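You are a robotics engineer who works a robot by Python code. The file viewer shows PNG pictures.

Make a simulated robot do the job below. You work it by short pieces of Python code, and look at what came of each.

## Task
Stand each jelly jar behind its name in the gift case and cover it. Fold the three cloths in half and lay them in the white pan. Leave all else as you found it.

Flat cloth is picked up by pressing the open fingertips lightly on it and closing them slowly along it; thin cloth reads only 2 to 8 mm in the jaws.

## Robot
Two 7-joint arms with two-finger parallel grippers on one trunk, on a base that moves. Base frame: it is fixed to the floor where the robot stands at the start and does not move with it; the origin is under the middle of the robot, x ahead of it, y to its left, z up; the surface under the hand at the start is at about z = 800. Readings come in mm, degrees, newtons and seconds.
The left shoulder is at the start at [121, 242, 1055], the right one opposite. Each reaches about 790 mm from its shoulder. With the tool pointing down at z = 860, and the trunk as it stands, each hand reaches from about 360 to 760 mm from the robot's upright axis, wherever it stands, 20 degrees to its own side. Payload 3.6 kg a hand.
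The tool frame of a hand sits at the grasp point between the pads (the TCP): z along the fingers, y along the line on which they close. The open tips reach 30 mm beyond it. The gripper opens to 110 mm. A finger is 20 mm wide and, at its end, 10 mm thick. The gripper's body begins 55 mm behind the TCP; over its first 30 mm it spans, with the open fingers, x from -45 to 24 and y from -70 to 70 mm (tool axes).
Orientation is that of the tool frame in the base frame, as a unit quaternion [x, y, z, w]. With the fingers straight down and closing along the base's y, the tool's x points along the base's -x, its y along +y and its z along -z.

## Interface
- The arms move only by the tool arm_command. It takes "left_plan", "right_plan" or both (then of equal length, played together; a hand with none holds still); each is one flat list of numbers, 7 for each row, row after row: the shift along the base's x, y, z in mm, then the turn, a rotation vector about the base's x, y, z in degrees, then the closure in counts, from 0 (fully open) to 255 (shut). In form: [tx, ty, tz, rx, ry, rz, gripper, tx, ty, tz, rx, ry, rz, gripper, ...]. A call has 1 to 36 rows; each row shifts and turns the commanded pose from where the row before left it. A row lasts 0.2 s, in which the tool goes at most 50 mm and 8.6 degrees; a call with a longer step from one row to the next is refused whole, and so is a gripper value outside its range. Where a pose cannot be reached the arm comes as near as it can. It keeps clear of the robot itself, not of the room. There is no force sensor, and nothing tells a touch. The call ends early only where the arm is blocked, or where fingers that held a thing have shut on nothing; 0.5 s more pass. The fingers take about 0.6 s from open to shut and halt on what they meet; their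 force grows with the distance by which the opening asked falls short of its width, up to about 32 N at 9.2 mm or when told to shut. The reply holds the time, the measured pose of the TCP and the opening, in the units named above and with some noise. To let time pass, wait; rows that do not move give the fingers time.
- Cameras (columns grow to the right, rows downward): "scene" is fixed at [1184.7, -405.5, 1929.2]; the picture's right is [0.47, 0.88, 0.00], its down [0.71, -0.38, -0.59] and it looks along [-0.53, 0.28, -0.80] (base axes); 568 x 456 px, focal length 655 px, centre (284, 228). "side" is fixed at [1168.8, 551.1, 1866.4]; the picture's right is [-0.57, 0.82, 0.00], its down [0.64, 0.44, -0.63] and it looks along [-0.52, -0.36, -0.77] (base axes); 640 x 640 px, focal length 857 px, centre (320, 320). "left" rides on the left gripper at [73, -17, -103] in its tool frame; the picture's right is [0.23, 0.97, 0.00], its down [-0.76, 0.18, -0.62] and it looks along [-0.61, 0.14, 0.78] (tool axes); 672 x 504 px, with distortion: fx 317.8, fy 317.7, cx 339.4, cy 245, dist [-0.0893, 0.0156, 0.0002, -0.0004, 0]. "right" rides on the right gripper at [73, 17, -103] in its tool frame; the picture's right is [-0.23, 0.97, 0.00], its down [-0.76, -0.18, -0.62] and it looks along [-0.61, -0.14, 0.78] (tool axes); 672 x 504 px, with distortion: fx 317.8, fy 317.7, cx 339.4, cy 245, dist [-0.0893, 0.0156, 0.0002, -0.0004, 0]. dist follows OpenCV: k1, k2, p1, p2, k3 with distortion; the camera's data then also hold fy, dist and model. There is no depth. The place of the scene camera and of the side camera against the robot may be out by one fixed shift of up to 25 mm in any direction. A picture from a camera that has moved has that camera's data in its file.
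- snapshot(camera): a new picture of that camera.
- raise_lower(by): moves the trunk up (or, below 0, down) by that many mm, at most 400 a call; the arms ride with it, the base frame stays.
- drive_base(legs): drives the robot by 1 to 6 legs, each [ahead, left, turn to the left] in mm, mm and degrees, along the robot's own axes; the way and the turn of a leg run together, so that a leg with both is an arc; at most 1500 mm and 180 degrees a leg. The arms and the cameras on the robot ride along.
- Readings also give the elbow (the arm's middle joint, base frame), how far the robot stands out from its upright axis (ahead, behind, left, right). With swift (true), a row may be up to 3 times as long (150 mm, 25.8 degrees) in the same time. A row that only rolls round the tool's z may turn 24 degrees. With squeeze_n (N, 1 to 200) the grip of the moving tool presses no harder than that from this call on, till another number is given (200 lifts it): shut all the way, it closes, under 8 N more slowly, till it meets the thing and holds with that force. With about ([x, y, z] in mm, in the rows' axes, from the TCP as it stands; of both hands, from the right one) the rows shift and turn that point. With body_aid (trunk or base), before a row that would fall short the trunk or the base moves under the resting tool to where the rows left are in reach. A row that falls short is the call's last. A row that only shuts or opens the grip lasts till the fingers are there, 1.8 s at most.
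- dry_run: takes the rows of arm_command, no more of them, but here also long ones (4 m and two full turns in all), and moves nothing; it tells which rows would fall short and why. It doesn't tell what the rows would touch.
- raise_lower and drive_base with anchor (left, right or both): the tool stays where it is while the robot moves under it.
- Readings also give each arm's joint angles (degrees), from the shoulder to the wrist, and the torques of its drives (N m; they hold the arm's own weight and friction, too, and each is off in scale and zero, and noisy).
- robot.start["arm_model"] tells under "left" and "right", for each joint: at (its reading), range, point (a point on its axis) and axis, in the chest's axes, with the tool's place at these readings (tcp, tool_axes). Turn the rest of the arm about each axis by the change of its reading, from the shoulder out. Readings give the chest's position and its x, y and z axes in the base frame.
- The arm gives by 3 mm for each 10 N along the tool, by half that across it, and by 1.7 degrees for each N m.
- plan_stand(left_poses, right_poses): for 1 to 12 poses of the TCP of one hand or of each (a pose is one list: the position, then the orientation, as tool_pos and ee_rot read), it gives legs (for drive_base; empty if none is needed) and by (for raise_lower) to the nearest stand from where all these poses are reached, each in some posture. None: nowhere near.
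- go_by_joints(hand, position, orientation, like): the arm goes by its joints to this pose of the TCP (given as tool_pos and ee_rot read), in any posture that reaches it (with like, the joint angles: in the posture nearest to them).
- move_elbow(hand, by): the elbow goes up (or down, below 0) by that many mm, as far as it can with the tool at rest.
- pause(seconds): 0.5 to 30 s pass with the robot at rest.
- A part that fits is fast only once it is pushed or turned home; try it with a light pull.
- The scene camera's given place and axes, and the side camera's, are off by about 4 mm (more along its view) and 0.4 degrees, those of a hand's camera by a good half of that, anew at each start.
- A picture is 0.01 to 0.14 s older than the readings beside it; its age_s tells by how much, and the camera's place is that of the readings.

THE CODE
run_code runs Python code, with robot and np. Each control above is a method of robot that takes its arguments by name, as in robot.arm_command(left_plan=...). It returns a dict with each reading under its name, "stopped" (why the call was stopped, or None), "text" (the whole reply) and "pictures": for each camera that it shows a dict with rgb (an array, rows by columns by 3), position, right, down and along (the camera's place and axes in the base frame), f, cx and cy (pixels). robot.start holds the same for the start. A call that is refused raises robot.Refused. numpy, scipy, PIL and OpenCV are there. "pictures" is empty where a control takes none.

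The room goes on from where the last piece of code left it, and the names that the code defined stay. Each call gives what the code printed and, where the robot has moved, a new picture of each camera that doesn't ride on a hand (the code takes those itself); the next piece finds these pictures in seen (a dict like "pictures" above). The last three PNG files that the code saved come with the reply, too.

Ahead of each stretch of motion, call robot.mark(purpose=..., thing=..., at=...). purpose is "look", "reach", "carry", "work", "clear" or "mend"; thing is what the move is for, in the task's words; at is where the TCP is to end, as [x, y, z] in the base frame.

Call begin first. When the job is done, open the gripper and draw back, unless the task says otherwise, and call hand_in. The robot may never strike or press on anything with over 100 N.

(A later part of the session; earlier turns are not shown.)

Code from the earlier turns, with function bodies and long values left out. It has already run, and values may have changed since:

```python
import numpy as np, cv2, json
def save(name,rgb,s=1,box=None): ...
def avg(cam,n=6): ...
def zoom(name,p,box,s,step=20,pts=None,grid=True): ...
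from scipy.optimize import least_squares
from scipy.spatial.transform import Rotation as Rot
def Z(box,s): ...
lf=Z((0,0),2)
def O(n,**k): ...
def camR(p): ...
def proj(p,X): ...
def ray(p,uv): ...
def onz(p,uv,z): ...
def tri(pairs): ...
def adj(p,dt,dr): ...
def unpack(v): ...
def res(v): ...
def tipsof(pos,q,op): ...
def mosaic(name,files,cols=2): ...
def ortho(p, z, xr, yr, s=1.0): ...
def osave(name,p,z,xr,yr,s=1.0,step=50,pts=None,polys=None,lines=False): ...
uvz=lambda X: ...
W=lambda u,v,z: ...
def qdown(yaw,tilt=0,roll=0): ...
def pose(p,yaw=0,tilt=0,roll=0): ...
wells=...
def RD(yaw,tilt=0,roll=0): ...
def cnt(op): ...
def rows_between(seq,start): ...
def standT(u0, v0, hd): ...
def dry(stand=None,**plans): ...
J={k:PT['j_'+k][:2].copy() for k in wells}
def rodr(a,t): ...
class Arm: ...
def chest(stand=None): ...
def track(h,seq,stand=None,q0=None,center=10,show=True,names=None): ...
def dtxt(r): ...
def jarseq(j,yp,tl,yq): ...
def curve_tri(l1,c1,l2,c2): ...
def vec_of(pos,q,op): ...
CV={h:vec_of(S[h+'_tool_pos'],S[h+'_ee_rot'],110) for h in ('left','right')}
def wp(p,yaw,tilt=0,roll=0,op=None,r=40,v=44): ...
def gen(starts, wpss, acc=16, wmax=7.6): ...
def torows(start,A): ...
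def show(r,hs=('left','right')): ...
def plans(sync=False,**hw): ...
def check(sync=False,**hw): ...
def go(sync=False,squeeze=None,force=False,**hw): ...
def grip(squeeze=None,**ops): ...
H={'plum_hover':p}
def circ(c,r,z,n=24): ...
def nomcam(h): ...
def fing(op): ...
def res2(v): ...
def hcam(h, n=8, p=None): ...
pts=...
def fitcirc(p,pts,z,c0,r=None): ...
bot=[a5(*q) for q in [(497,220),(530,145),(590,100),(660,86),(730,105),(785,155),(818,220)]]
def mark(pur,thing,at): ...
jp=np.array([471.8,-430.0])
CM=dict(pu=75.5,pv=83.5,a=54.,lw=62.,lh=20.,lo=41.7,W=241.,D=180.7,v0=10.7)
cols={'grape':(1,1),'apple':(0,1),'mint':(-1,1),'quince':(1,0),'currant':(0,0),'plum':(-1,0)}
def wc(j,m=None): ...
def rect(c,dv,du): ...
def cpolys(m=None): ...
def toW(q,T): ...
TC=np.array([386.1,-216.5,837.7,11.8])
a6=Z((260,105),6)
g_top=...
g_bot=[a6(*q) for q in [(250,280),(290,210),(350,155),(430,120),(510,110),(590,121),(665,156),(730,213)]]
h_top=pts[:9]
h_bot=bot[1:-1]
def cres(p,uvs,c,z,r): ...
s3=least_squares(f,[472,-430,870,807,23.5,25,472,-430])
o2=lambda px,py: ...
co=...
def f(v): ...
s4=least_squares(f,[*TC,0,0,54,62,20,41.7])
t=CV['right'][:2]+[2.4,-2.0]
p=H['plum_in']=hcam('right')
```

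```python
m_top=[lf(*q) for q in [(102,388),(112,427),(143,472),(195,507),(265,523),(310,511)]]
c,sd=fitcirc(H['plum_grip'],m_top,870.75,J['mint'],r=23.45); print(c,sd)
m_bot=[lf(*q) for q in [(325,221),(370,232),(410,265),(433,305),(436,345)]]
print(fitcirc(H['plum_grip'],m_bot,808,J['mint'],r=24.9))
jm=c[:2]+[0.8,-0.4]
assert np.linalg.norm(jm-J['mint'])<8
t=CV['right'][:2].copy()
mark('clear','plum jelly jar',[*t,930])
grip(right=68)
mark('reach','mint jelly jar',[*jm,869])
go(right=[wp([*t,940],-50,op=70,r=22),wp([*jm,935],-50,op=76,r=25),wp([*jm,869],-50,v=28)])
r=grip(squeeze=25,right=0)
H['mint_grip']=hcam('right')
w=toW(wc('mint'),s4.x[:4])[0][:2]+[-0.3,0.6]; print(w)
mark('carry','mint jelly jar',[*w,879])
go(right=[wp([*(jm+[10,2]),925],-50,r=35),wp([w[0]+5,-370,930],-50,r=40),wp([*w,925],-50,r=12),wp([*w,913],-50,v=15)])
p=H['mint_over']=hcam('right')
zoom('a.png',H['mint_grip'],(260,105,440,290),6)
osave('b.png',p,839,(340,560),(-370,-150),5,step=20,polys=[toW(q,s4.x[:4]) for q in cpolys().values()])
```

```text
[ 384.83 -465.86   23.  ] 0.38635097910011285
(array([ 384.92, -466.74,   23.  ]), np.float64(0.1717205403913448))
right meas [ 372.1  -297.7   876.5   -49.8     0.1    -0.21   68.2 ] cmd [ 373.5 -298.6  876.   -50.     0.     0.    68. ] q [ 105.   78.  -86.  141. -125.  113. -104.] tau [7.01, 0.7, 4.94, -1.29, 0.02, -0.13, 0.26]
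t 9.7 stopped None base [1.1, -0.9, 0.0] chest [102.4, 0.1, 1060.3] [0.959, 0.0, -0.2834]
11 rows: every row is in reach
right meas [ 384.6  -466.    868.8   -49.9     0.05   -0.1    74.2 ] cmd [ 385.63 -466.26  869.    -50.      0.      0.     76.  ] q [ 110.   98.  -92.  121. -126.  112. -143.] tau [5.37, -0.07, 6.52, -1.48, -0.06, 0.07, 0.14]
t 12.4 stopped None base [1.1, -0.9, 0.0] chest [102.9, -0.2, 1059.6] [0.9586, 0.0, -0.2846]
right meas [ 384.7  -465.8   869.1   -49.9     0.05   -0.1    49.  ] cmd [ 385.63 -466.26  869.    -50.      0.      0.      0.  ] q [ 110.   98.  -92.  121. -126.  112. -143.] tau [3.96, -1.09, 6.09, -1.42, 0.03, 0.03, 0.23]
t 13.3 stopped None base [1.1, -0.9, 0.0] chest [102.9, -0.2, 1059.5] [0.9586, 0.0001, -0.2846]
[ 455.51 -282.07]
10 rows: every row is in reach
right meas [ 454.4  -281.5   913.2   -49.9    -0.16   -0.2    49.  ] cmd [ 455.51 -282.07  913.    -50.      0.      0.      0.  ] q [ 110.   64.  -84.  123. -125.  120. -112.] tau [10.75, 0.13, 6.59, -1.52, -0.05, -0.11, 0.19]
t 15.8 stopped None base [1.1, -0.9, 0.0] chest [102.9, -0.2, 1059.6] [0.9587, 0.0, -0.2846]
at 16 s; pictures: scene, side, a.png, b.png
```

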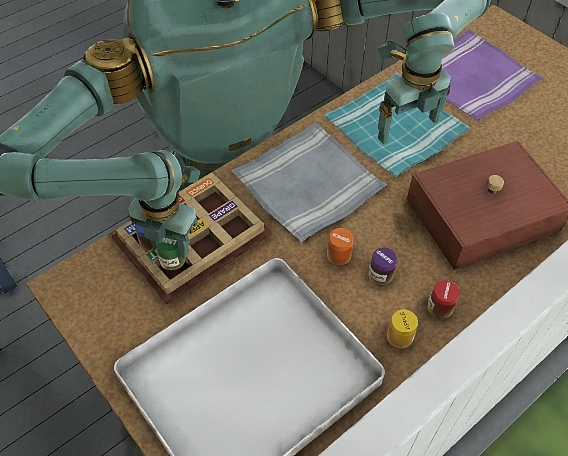

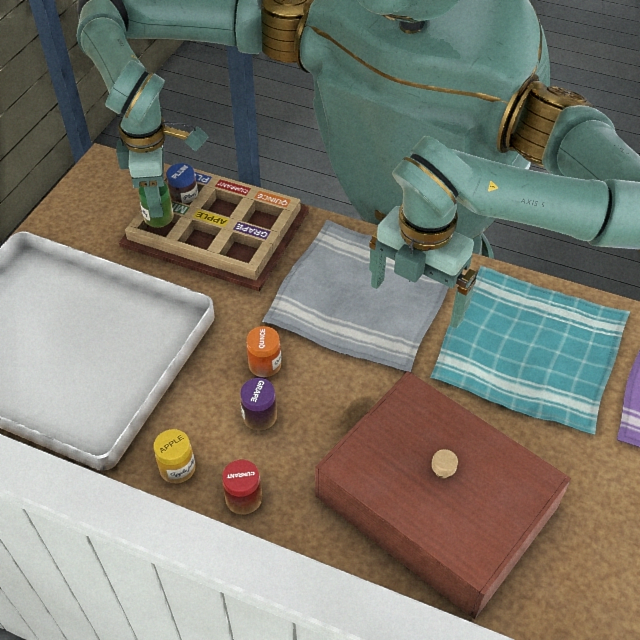

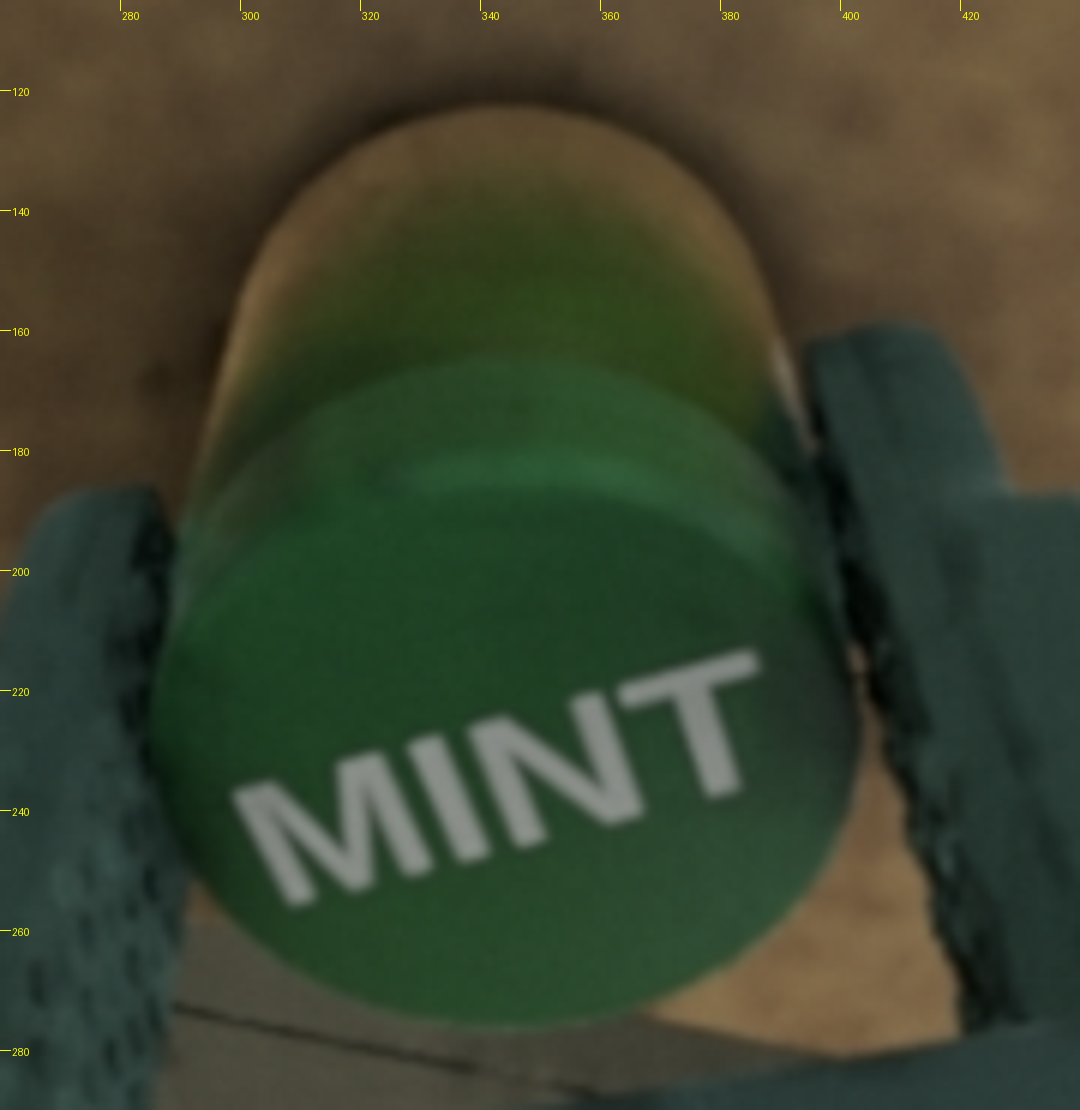

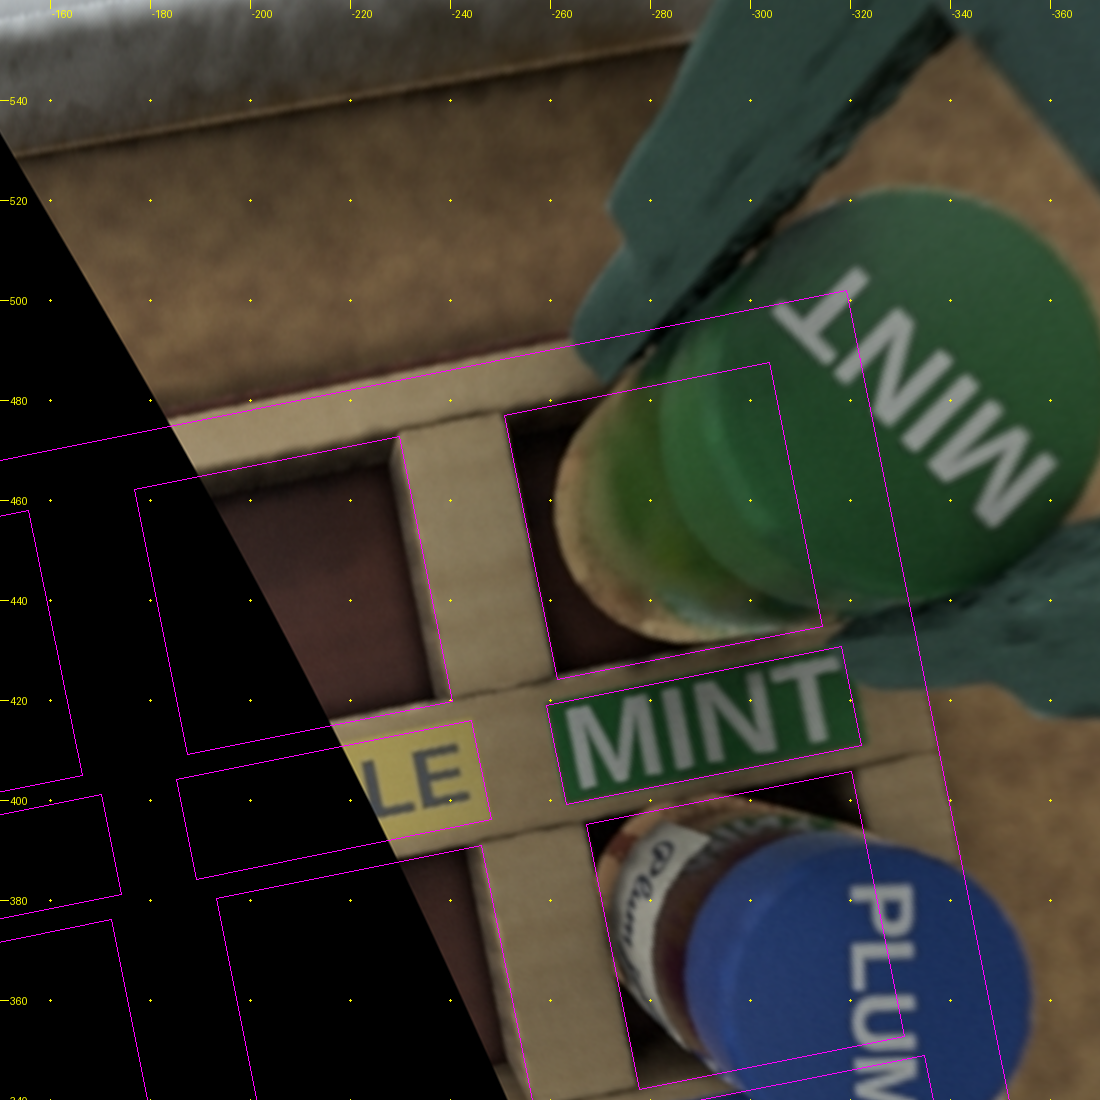

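```python
t=CV['right'][:2]+[1.1,0]
mark('carry','mint jelly jar',[*t,879.5])
r=go(right=[wp([*t,907],-50,r=3,v=8),wp([*t,879.5],-50,v=10)])
p=H['mint_in']=hcam('right')
zoom('b.png',p,(0,0,672,400),2)
for j,yp,tl in [('currant',-9,22),('currant',-9,25),('apple',-17,33),('apple',-17,36),('apple',-17,39)]:
    print(j,tl); track('left',jarseq(j,yp,tl,-70))
```

```text
4 rows: every row is in reach
right meas [ 455.6  -281.7   881.8   -50.05   -0.01   -0.26   49.  ] cmd [ 456.61 -282.07  879.5   -50.      0.      0.      0.  ] q [ 105.   65.  -85.  123. -126.  115. -110.] tau [9.01, -0.81, 4.63, -1.32, 0.22, -0.06, 0.18]
t 16.9 stopped None base [1.1, -0.9, 0.0] chest [102.7, -0.1, 1059.8] [0.9588, 0.0, -0.2842]
currant 22
0 [769. 140. 950.] q [109.   8. -75.  36. 101. -96.  47.] err 0/0 elbow [ 434.  256. 1076.]
1 [769. 140. 868.] q [100.   9. -75.  40.  93. -88.  46.] err 0/0 elbow [ 433.  265. 1029.]
2 [769. 140. 960.] q [109.   7. -70.  35.  98. -99.  48.] err 0/0 elbow [ 434.  251. 1077.]
3 [ 356. -223.  960.] q [117. -17. -82.  93. 113. -92.  69.] err 0/0 elbow [ 406.  123. 1111.]
4 [ 356. -223.  877.] q [107. -17. -90.  95. 101. -87.  69.] err 0/0 elbow [ 411.  122. 1056.]
currant 25
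0 [769. 140. 950.] q [108.  11. -75.  43.  98. -94.  50.] err 0/0 elbow [ 432.  275. 1070.]
1 [769. 140. 868.] q [ 99.  12. -75.  46.  90. -85.  49.] err 0/0 elbow [ 431.  281. 1024.]
2 [769. 140. 960.] q [108.  10. -71.  42.  96. -96.  50.] err 0/0 elbow [ 433.  271. 1070.]
3 [ 356. -223.  960.] q [116. -16. -82.  95. 109. -90.  70.] err 0/0 elbow [ 409.  129. 1106.]
4 [ 356. -223.  877.] q [106. -16. -91.  97.  96. -85.  70.] err 0/0 elbow [ 414.  129. 1051.]
apple 33
0 [784.  35. 950.] q [108.  -3. -73.  32.  90. -80.  41.] err 0/0 elbow [ 431.  199. 1068.]
1 [784.  35. 868.] q [100.  -2. -76.  34.  83. -72.  40.] err 0/0 elbow [ 431.  205. 1024.]
2 [784.  35. 960.] q [108.  -3. -71.  31.  89. -82.  40.] err 0/0 elbow [ 431.  196. 1073.]
3 [ 438. -206.  960.] q [107.  -7. -79.  94.  99. -86.  57.] err 0/0 elbow [ 427.  175. 1064.]
4 [ 438. -206.  877.] q [ 98.  -6. -86.  95.  87. -80.  56.] err 0/0 elbow [ 425.  179. 1012.]
apple 36
0 [784.  35. 950.] q [106.   1. -74.  40.  86. -78.  44.] err 0/0 elbow [ 434.  219. 1061.]
1 [784.  35. 868.] q [ 98.   2. -76.  41.  80. -69.  43.] err 0/0 elbow [ 432.  222. 1017.]
2 [784.  35. 960.] q [107.   0. -72.  39.  86. -80.  44.] err 0/0 elbow [ 433.  216. 1064.]
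3 [ 438. -206.  960.] q [106.  -6. -79.  96.  96. -84.  57.] err 0/0 elbow [ 429.  182. 1057.]
4 [ 438. -206.  877.] q [ 97.  -5. -86.  97.  83. -77.  56.] err 0/0 elbow [ 425.  186. 1004.]
apple 39
0 [784.  35. 950.] q [105.   4. -74.  45.  83. -76.  47.] err 0/0 elbow [ 434.  234. 1054.]
1 [784.  35. 868.] q [ 97.   4. -77.  46.  76. -67.  46.] err 0/0 elbow [ 431.  235. 1011.]
2 [784.  35. 960.] q [105.   3. -72.  45.  83. -78.  47.] err 0/0 elbow [ 434.  231. 1057.]
3 [ 438. -206.  960.] q [104.  -5. -79.  98.  92. -82.  58.] err 0/0 elbow [ 430.  188. 1049.]
4 [ 438. -206.  877.] q [ 95.  -4. -85.  99.  79. -75.  56.] err 0/0 elbow [425. 193. 995.]
at 17 s; pictures: scene, side, b.png
```

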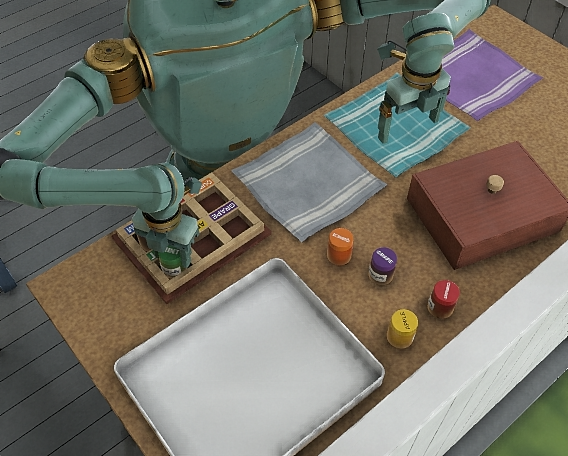

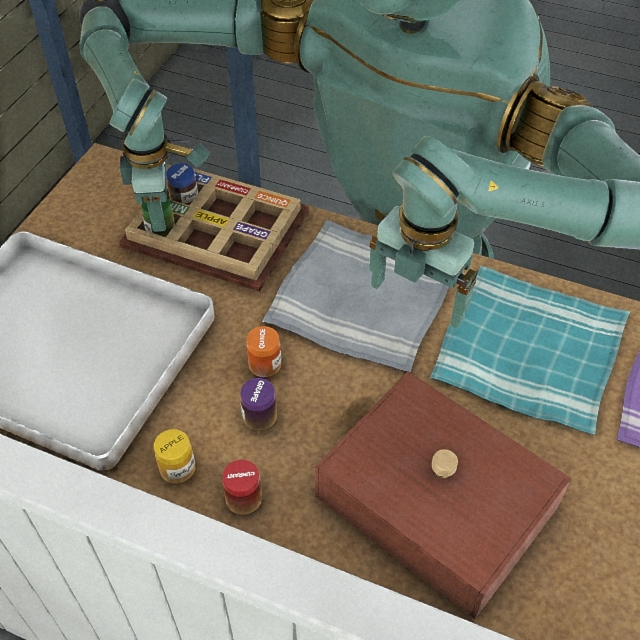

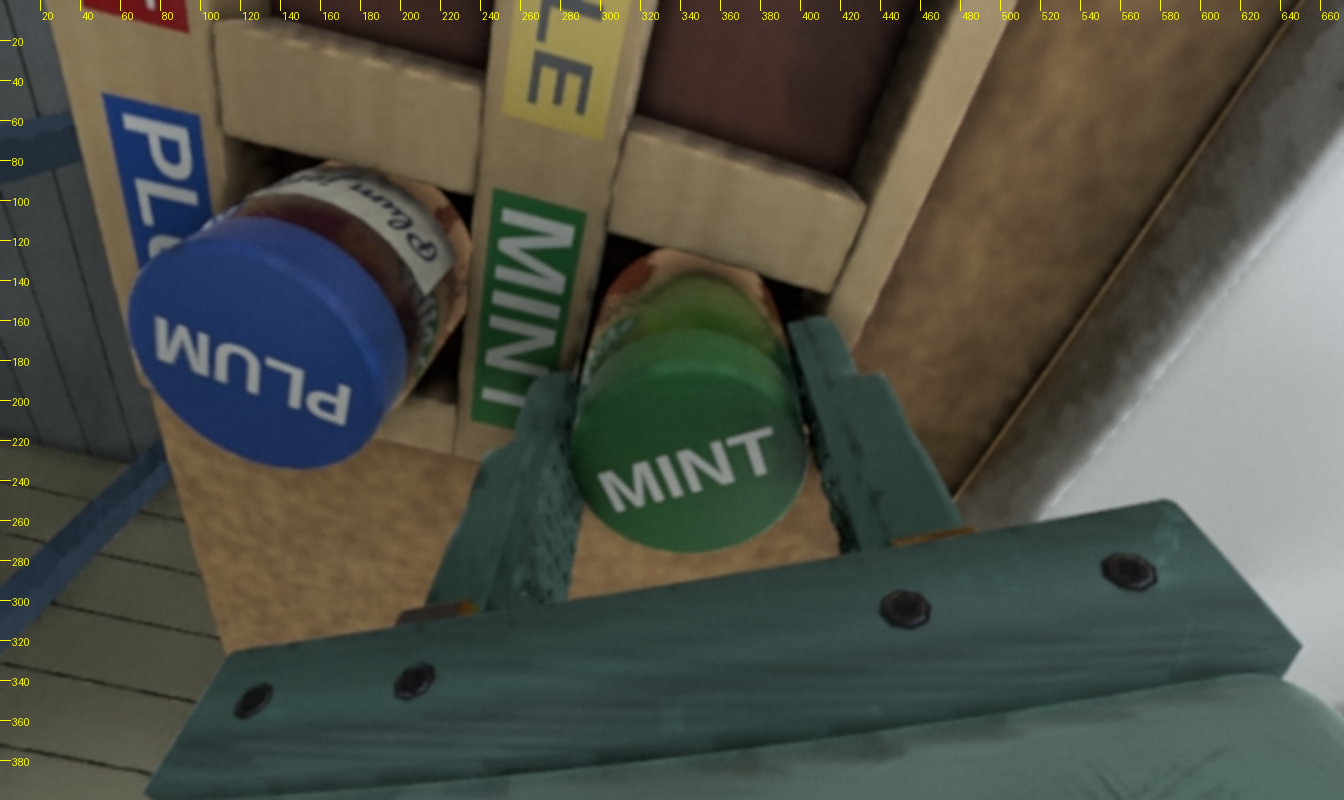

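```python
def tdir(yaw,tilt,roll=0): return RD(yaw,tilt,roll).apply([0,0,1])
def graspP(c,ztcp,yaw,tilt,k=20):
    d=tdir(yaw,tilt); return np.array([c[0]-k*d[0],c[1]-k*d[1],ztcp])
t=CV['right'][:2].copy()
mark('clear','mint jelly jar',[420,-510,985])
grip(right=68)
g=graspP(J['currant'],866,-9,22); hv=g-62*tdir(-9,22)
mark('reach','currant jelly jar',g)
go(right=[wp([*t,950],-50,r=30),wp([420,-510,985],-60)],left=[wp(hv+[-25,5,30],-9,22,op=76,r=30),wp(hv,-9,22)])
p=H['currant_hover']=hcam('left')
def jarpts(c,zt): return np.vstack([circ(c,23.45,zt),circ(c,24.9,zt-62.8)])
zoom('a.png',p,(0,0,672,400),2,pts=proj(p,np.vstack([jarpts(J['currant'],868.3),jarpts(J['apple'],868.3)])))
zoom('b.png',p,(240,90,440,290),5.5)
```

```text
right meas [ 455.7  -281.2   879.8   -50.05   -0.01   -0.26   68.1 ] cmd [ 456.61 -282.07  879.5   -50.      0.      0.     68.  ] q [ 105.   65.  -85.  123. -126.  115. -109.] tau [10.47, -0.54, 5.86, -1.02, -0.07, -0.06, 0.23]
t 17.6 stopped None base [1.1, -0.9, 0.0] chest [102.8, -0.1, 1059.6] [0.9587, 0.0001, -0.2844]
10 rows: every row is in reach
right meas [ 419.1  -509.7   985.5   -59.9     0.02   -0.26   68.1 ] cmd [ 420. -510.  985.  -60.    0.    0.   68.] q [ 126.   89.  -87.  103. -143.  146. -163.] tau [6.05, -5.23, 5.9, -1.64, -0.06, -0.11, 0.24]
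left meas [738.2  144.6  923.6   -9.41  21.96   0.31  75.9 ] cmd [738.42 144.44 923.49  -9.    22.     0.    76.  ] q [105.  18. -77.  57. 101. -97.  59.] tau [21.93, -0.01, 4.17, 2.17, -0.29, 0.2, -0.21]
t 20.6 stopped None base [1.1, -0.9, 0.0] chest [102.9, -0.3, 1059.6] [0.9587, 0.0, -0.2845]
at 21 s; pictures: scene, side, a.png, b.png
```

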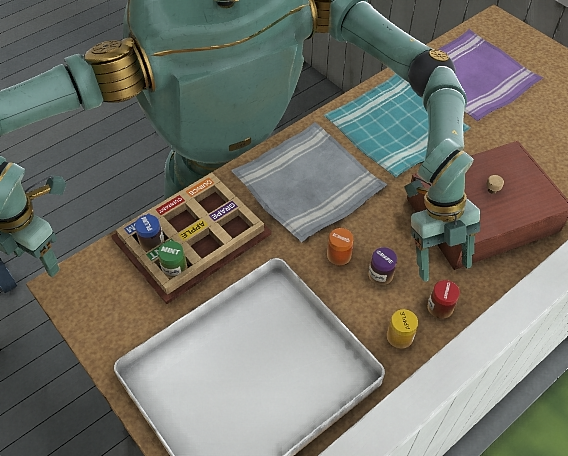

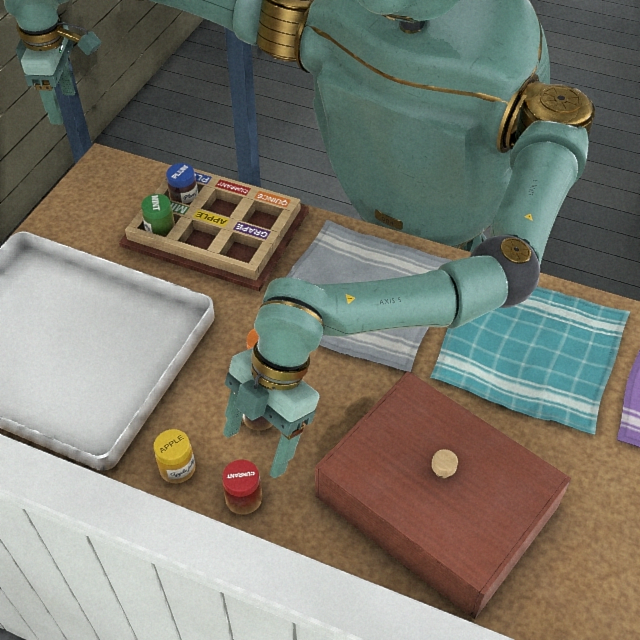

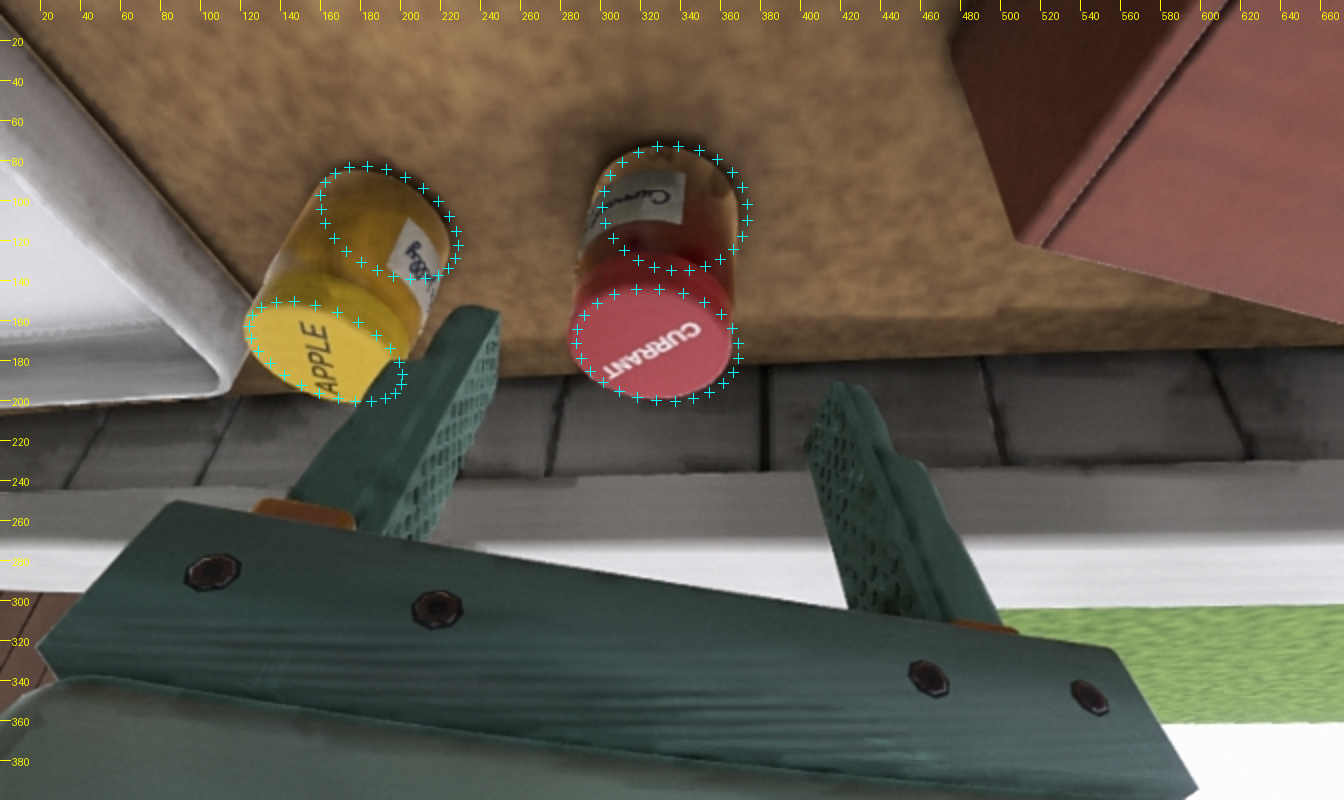

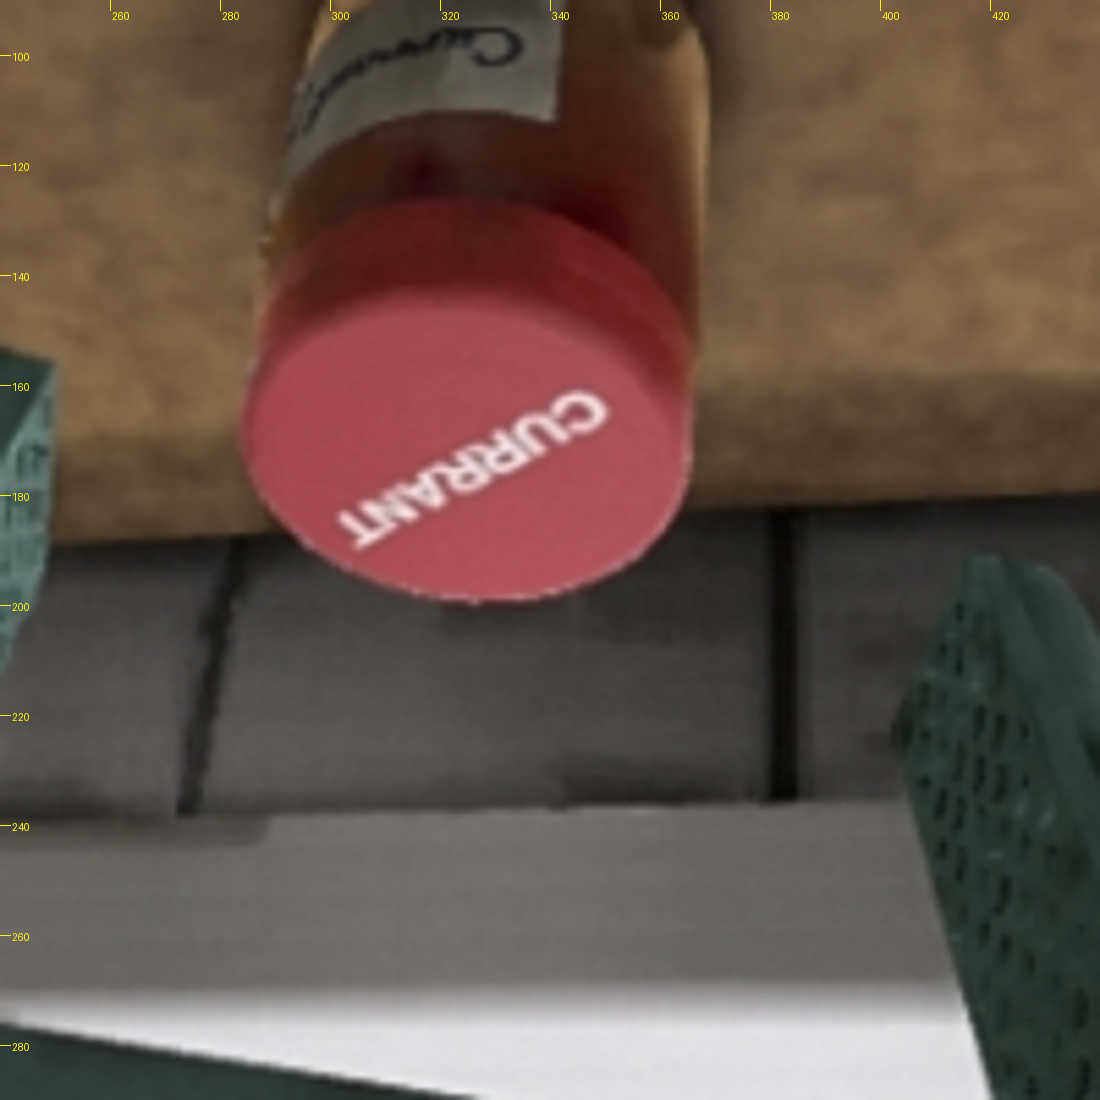

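```python
def fitjar(p,top,bot,c0,z0=868.3):
    f=lambda v:np.r_[cres(p,top,v[:2],v[2],23.45),cres(p,bot,v[:2],v[2]-62.8,24.9) if bot else []]
    s=least_squares(f,[*c0[:2],z0]); print('jar',s.x,'sd',s.fun.std().round(2)); return s.x
a7=Z((240,90),5.5)
jc=fitjar(p,[a7(*q) for q in [(243,430),(262,497),(310,550),(390,588),(480,603),(570,591),(640,557),(683,500),(692,450)]],[lf(*q) for q in [(603,175),(630,153),(665,146),(700,155),(728,180)]],J['currant'])
ja=fitjar(p,[lf(*q) for q in [(243,325),(256,355),(285,382),(320,398),(355,403)]],[lf(*q) for q in [(320,182),(345,169),(375,168),(415,185),(445,220)]],J['apple'])
assert np.linalg.norm(jc-[*J['currant'],868.3])<7
g=graspP(jc,jc[2]-3,-9,22); print(g)
mark('reach','currant jelly jar',g)
go(left=[wp(g-38*tdir(-9,22),-9,22,r=10,v=30),wp(g,-9,22,v=25)])
r=grip(squeeze=25,left=0)
H['currant_grip']=hcam('left')
w=toW(wc('currant'),TC)[0]; g2=graspP(w,g[2]+46,-68,22); print(g2)
mark('carry','currant jelly jar',g2-[0,0,34])
go(left=[wp(g+[-8,0,95],-9,22,r=40),wp(g2+[0,4,52],-68,22,r=35),wp(g2,-68,22,v=22)])
p=H['currant_over']=hcam('left')
zoom('a.png',H['currant_grip'],(245,70,425,260),6)
osave('b.png',p,837.7,(260,480),(-330,-110),5,step=20,polys=[toW(q,TC) for q in cpolys().values()])
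```

```text
jar [769.9  136.86 866.99] sd 0.29
jar [782.95  34.1  869.78] sd 0.44
[762.5  138.03 863.99]
5 rows: every row is in reach
left meas [761.3  138.   864.7   -9.29  21.97   0.28  75.9 ] cmd [762.5  138.03 863.99  -9.    22.     0.    76.  ] q [100.  12. -77.  45.  94. -88.  50.] tau [22.13, -0.24, 3.06, 2.54, -0.32, 0.21, -0.22]
t 22.1 stopped None base [1.1, -0.9, 0.0] chest [102.9, -0.4, 1059.6] [0.9587, 0.0001, -0.2845]
left meas [761.8  138.3  865.1   -9.28  21.83   0.27  49.4 ] cmd [762.5  138.03 863.99  -9.    22.     0.     0.  ] q [100.  12. -77.  44.  94. -88.  49.] tau [22.85, -0.66, 3.6, 2.33, -0.25, 0.28, -0.26]
t 23.0 stopped None base [1.1, -0.9, 0.0] chest [102.8, -0.2, 1059.6] [0.9587, 0.0001, -0.2844]
[ 352.9  -215.9   909.99]
19 rows: every row is in reach
left meas [ 351.8  -216.5   910.3   -67.84   21.77    0.06   49.2 ] cmd [ 352.9  -215.9   909.99  -68.     22.      0.      0.  ] q [104. -17. -83.  97. 104. -99.  76.] tau [14.07, -0.11, 6.49, 1.28, -0.45, 0.17, -0.22]
t 27.2 stopped None base [1.1, -0.9, 0.0] chest [102.4, -0.4, 1060.7] [0.9591, 0.0001, -0.2829]
at 27 s; pictures: scene, side, a.png, b.png
```

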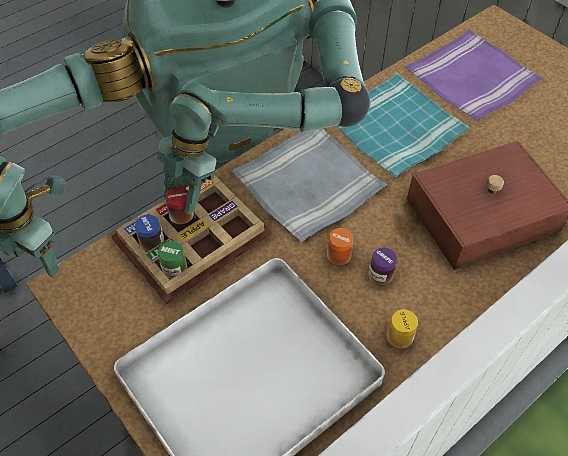

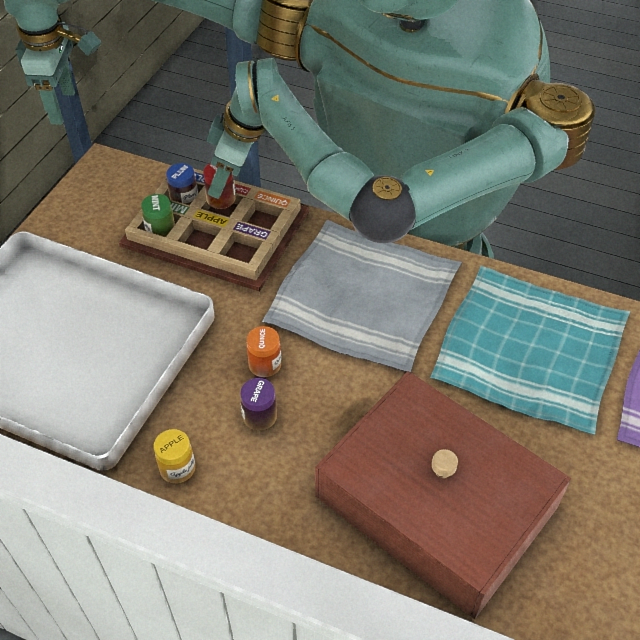

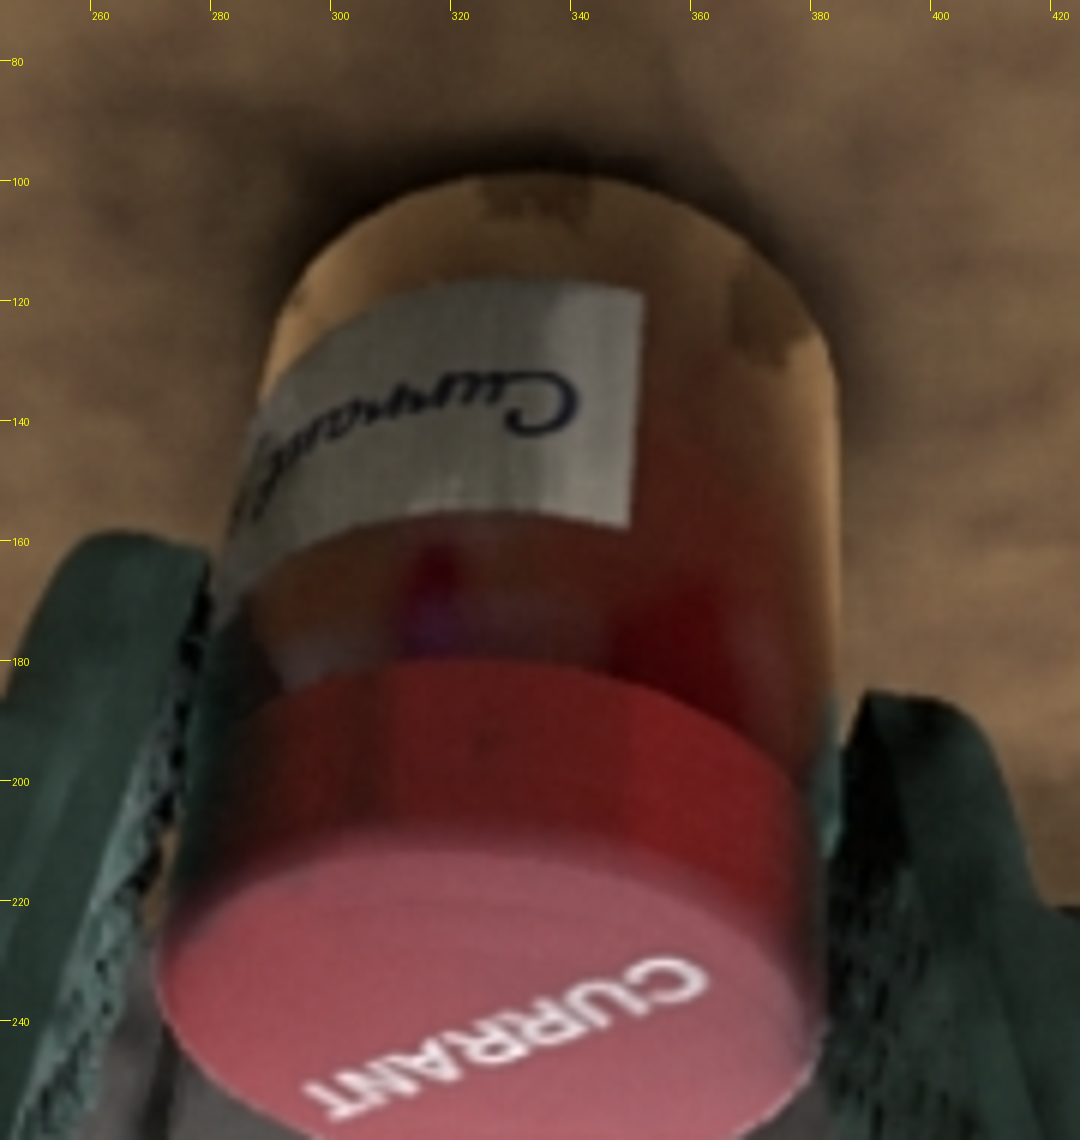

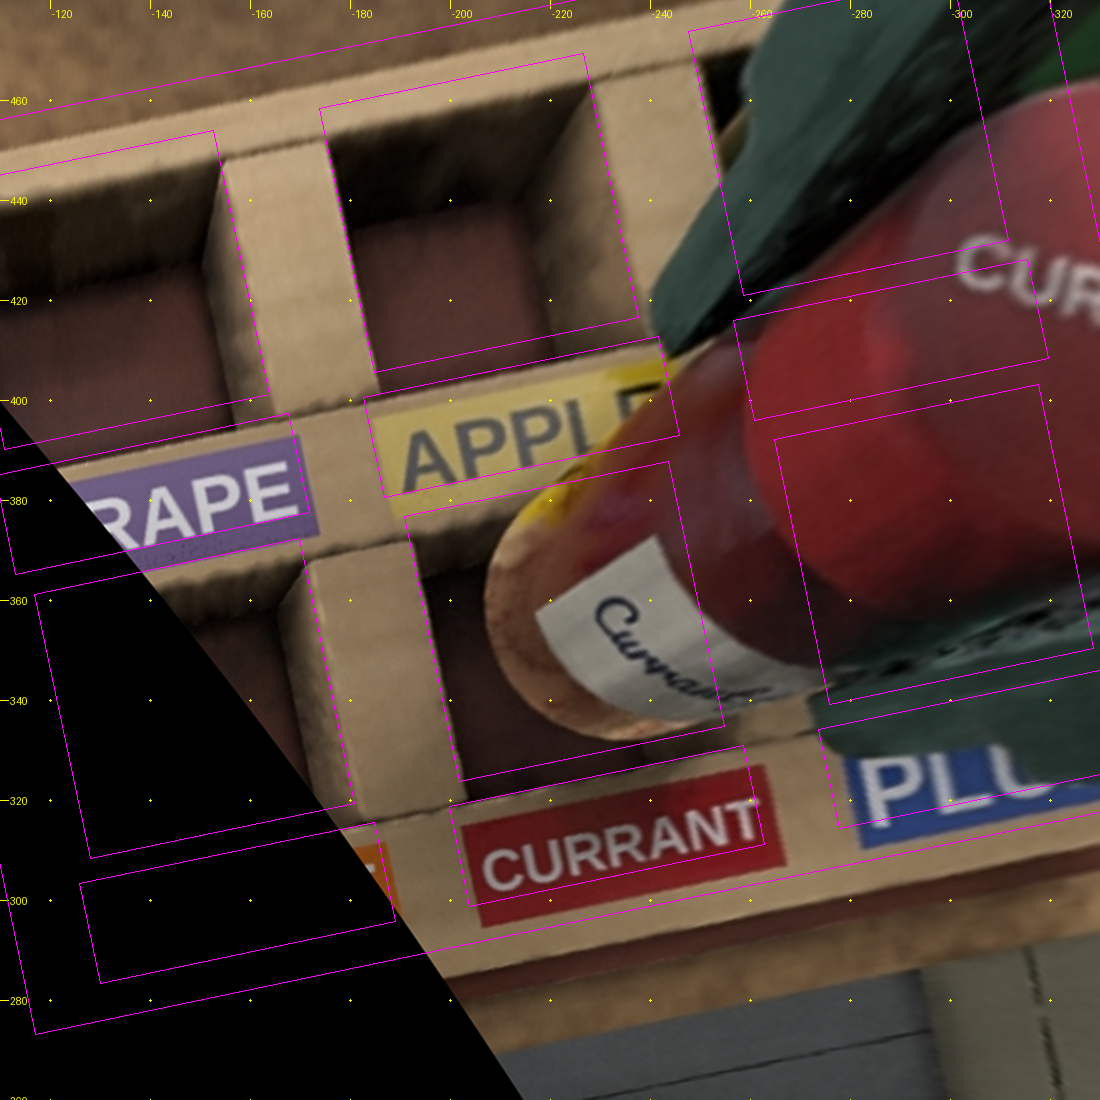

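```python
def fitcase(p,co,T0,at):
    pl=cpolys()
    def f(v):
        Rr=Rot.from_rotvec(np.radians([v[4],v[5],0])); c=np.array([at[0],at[1],v[2]])
        return np.r_[np.concatenate([proj(p,Rr.apply(toW(pl[n][i],v[:4])-c)+c)[0]-uv for n,i,uv in co]),v[4]/0.5,v[5]/0.5]
    s=least_squares(f,[*T0,0,0],loss='soft_l1'); print('case',s.x,'sd',s.fun.std().round(2)); return s.x
def carried(pg,po,X):
    (t1,R1),(t2,R2)=pg['tool'],po['tool']; return (R2@R1.T@(np.array(X,float)-t1).T).T+t2
p=H['currant_over']; o2=lambda px,py:proj(p,[480-py/5,-110-px/5,837.7])[0]
co=[(n,i,o2(*q)) for n,i,q in [('wgrape',3,(226,158)),('wgrape',0,(278,420)),('wapple',2,(327,138)),('wapple',1,(381,401)),('wapple',3,(597,85)),('wmint',2,(700,62)),('wquince',3,(309,561)),('wquince',0,(363,823)),('wcurrant',2,(413,540)),('wcurrant',1,(468,803)),('lgrape',3,(298,435)),('lgrape',0,(319,535)),('lapple',2,(370,421)),('lapple',1,(391,520)),('lcurrant',2,(461,826)),('lcurrant',3,(765,765)),('lcurrant',0,(786,866)),('lcurrant',1,(482,928)),('lplum',1,(861,849))]]
TL1=fitcase(p,co,TC,wells['currant'])
a8=Z((245,70),6)
jg=fitjar(H['currant_grip'],[a8(*q) for q in [(158,975),(175,1030),(220,1090),(300,1138),(745,1138),(800,1085),(825,1035)]],[a8(*q) for q in [(280,315),(320,255),(390,205),(460,180),(530,172),(610,181),(690,210),(760,255),(815,320)]],jc)
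jb=carried(H['currant_grip'],p,jg-[0,0,62.8]); w=toW(wc('currant'),TL1)[0]
print('jar base',jb,'well',w,'shift',w-jb)
zoom('a.png',p,(225,70,445,290),5,pts=proj(p,carried(H['currant_grip'],p,jarpts(jg,jg[2]))))
```

```text
case [ 381.78 -218.56  838.22   11.47   -1.03    0.91] sd 0.78
jar [770.61 136.95 866.66] sd 0.29
jar base [ 354.39 -225.04  849.2 ] well [ 351.35 -224.74  838.22] shift [ -3.04   0.3  -10.99]
at 27 s; pictures: a.png
```

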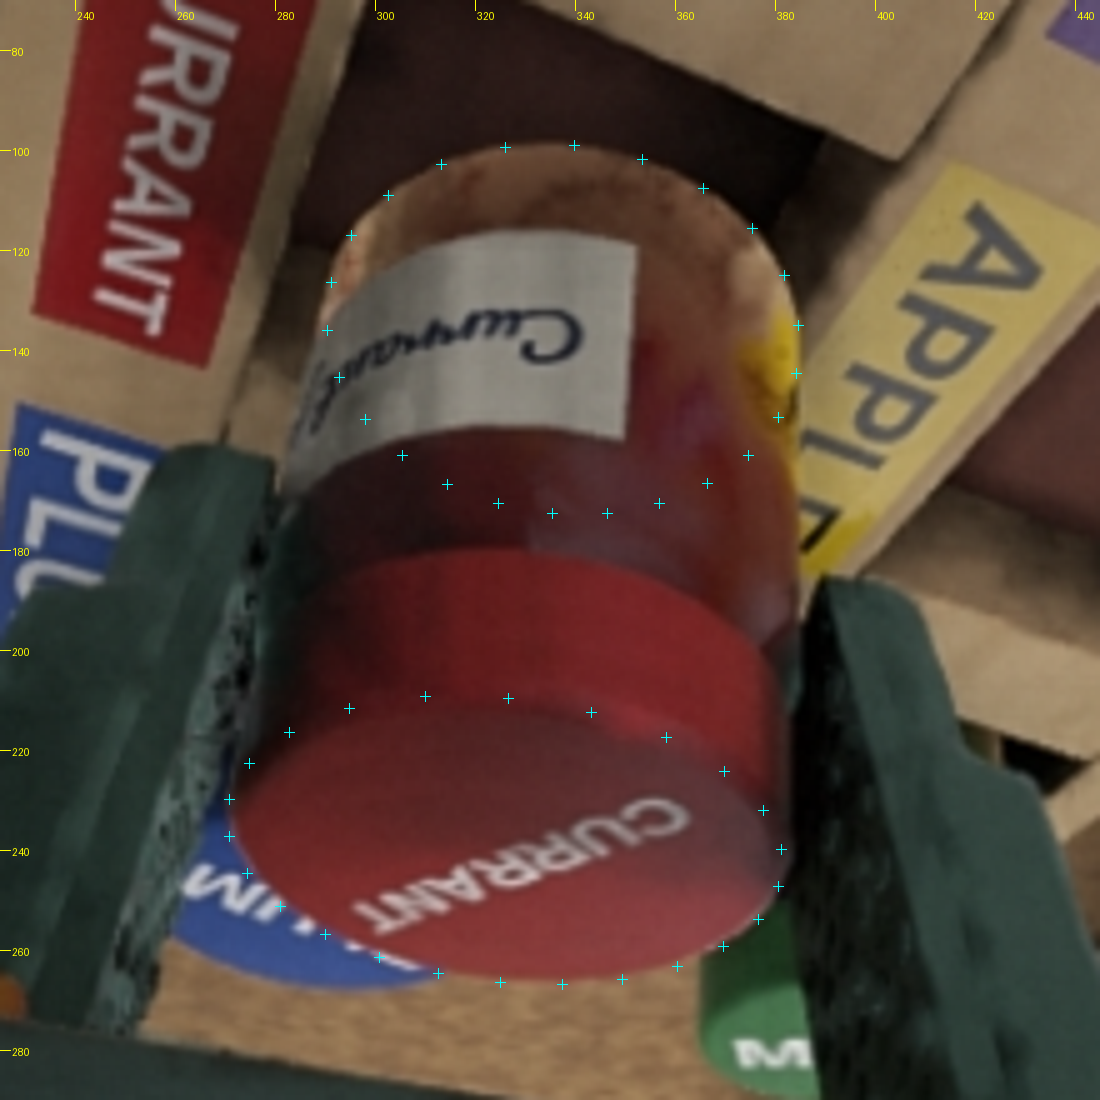

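```python
def seat(h,thing,dx,dy,gap,depth=20.3):
    c=CV[h].copy(); t=c[:2]+[dx,dy]; z=c[2]-gap-depth
    mark('carry',thing,[*t,z])
    return go(**{h:[wp([*t,c[2]-gap+6],*c[3:6],r=3,v=8),wp([*t,z],*c[3:6],v=10)]})
r=seat('left','currant jelly jar',-3.0,0.3,11.0)
p=H['currant_in']=hcam('left')
zoom('b.png',p,(0,0,672,400),2)
```

```text
4 rows: every row is in reach
left meas [ 349.1  -215.7   879.3   -67.74   21.94    0.     49.2 ] cmd [ 349.9  -215.6   878.69  -68.     22.      0.      0.  ] q [101. -17. -86.  97.  99. -96.  76.] tau [13.59, -1.92, 5.85, 2.08, -0.37, 0.26, -0.17]
t 28.4 stopped None base [1.1, -0.9, 0.0] chest [102.4, -0.3, 1060.7] [0.9591, 0.0001, -0.2829]
at 28 s; pictures: scene, side, b.png
```

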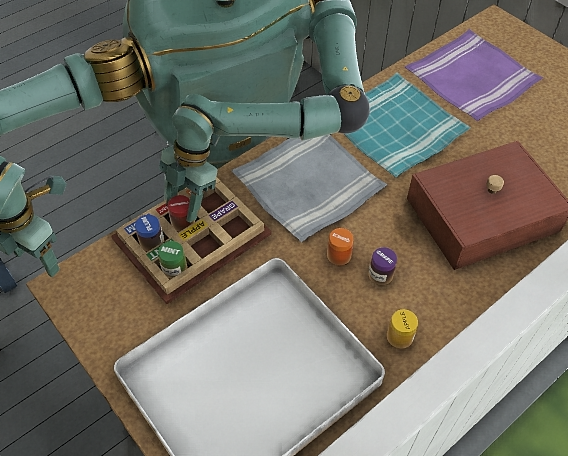

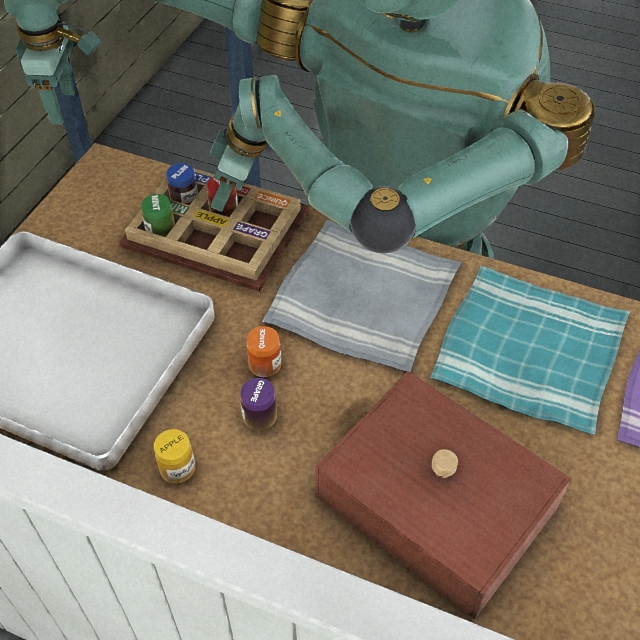

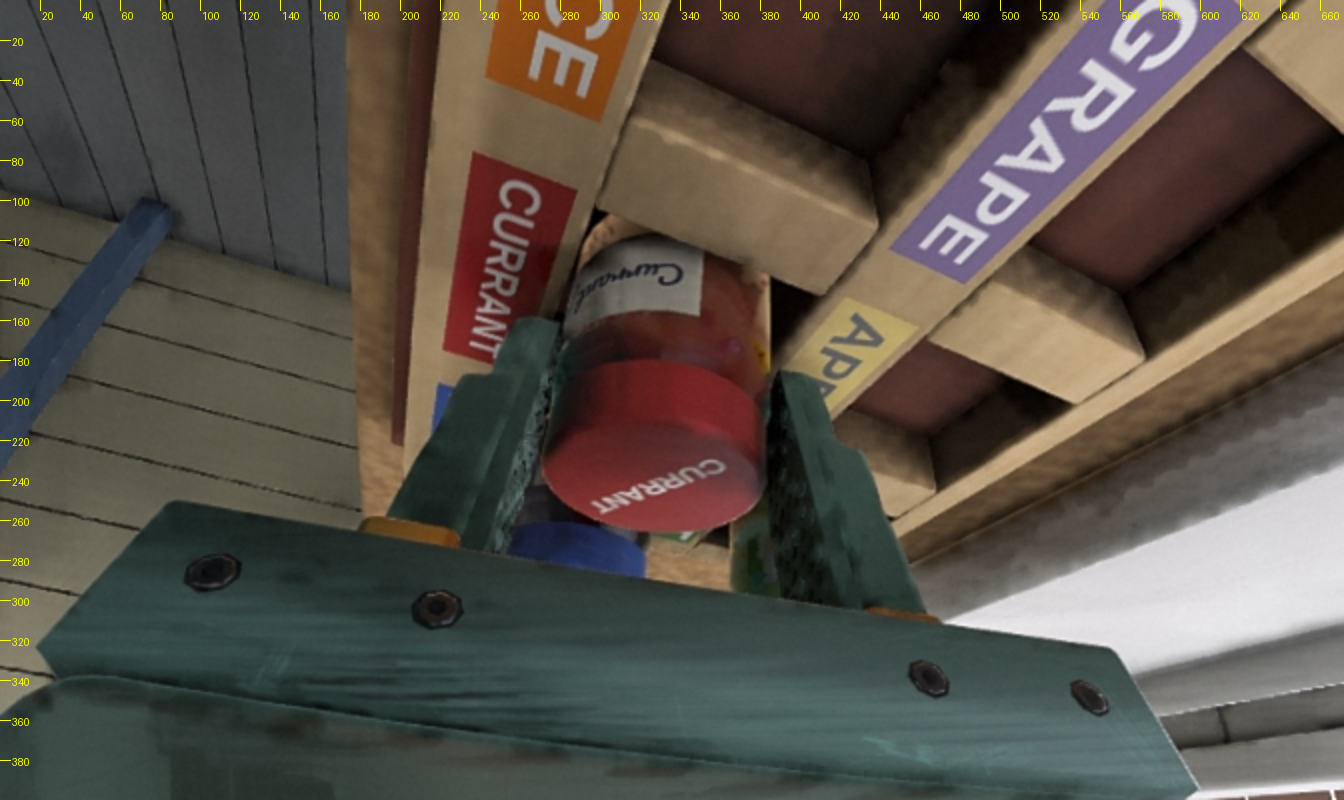

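```python
c=CV['left'].copy()
mark('clear','currant jelly jar',c[:3]-65*tdir(*c[3:6]))
grip(left=68)
YA,TA=-15,34
g=graspP([784.3,33],864.5,YA,TA); hv=g-58*tdir(YA,TA)
mark('reach','apple jelly jar',g)
go(left=[wp(c[:3]-80*tdir(*c[3:6]),*c[3:6],r=35),wp(hv+[-35,5,35],YA,TA,op=76,r=35),wp(hv,YA,TA)])
p=H['apple_hover']=hcam('left')
zoom('b.png',p,(240,40,440,240),5.5,pts=proj(p,jarpts([784.3,33],867.3)))
```

```text
left meas [ 348.7  -215.5   878.8   -68.24   21.9    -0.06   68.2 ] cmd [ 349.9  -215.6   878.69  -68.     22.      0.     68.  ] q [101. -17. -86.  98.  99. -96.  75.] tau [13.5, -1.26, 5.89, 1.7, -0.35, 0.07, -0.26]
t 28.9 stopped None base [1.1, -0.9, 0.0] chest [102.3, -0.4, 1060.8] [0.9592, 0.0001, -0.2828]
17 rows: every row is in reach
left meas [741.6   45.3  913.3  -15.03  34.02   0.03  77.2 ] cmd [742.17  44.29 912.58 -15.    34.     0.    76.  ] q [101.  11. -75.  62.  83. -85.  61.] tau [20.83, -0.13, 4.33, 2.81, -0.48, 0.31, -0.24]
t 32.9 stopped None base [1.1, -0.9, 0.0] chest [102.6, -0.2, 1060.0] [0.9589, 0.0001, -0.2837]
at 33 s; pictures: scene, side, b.png
```

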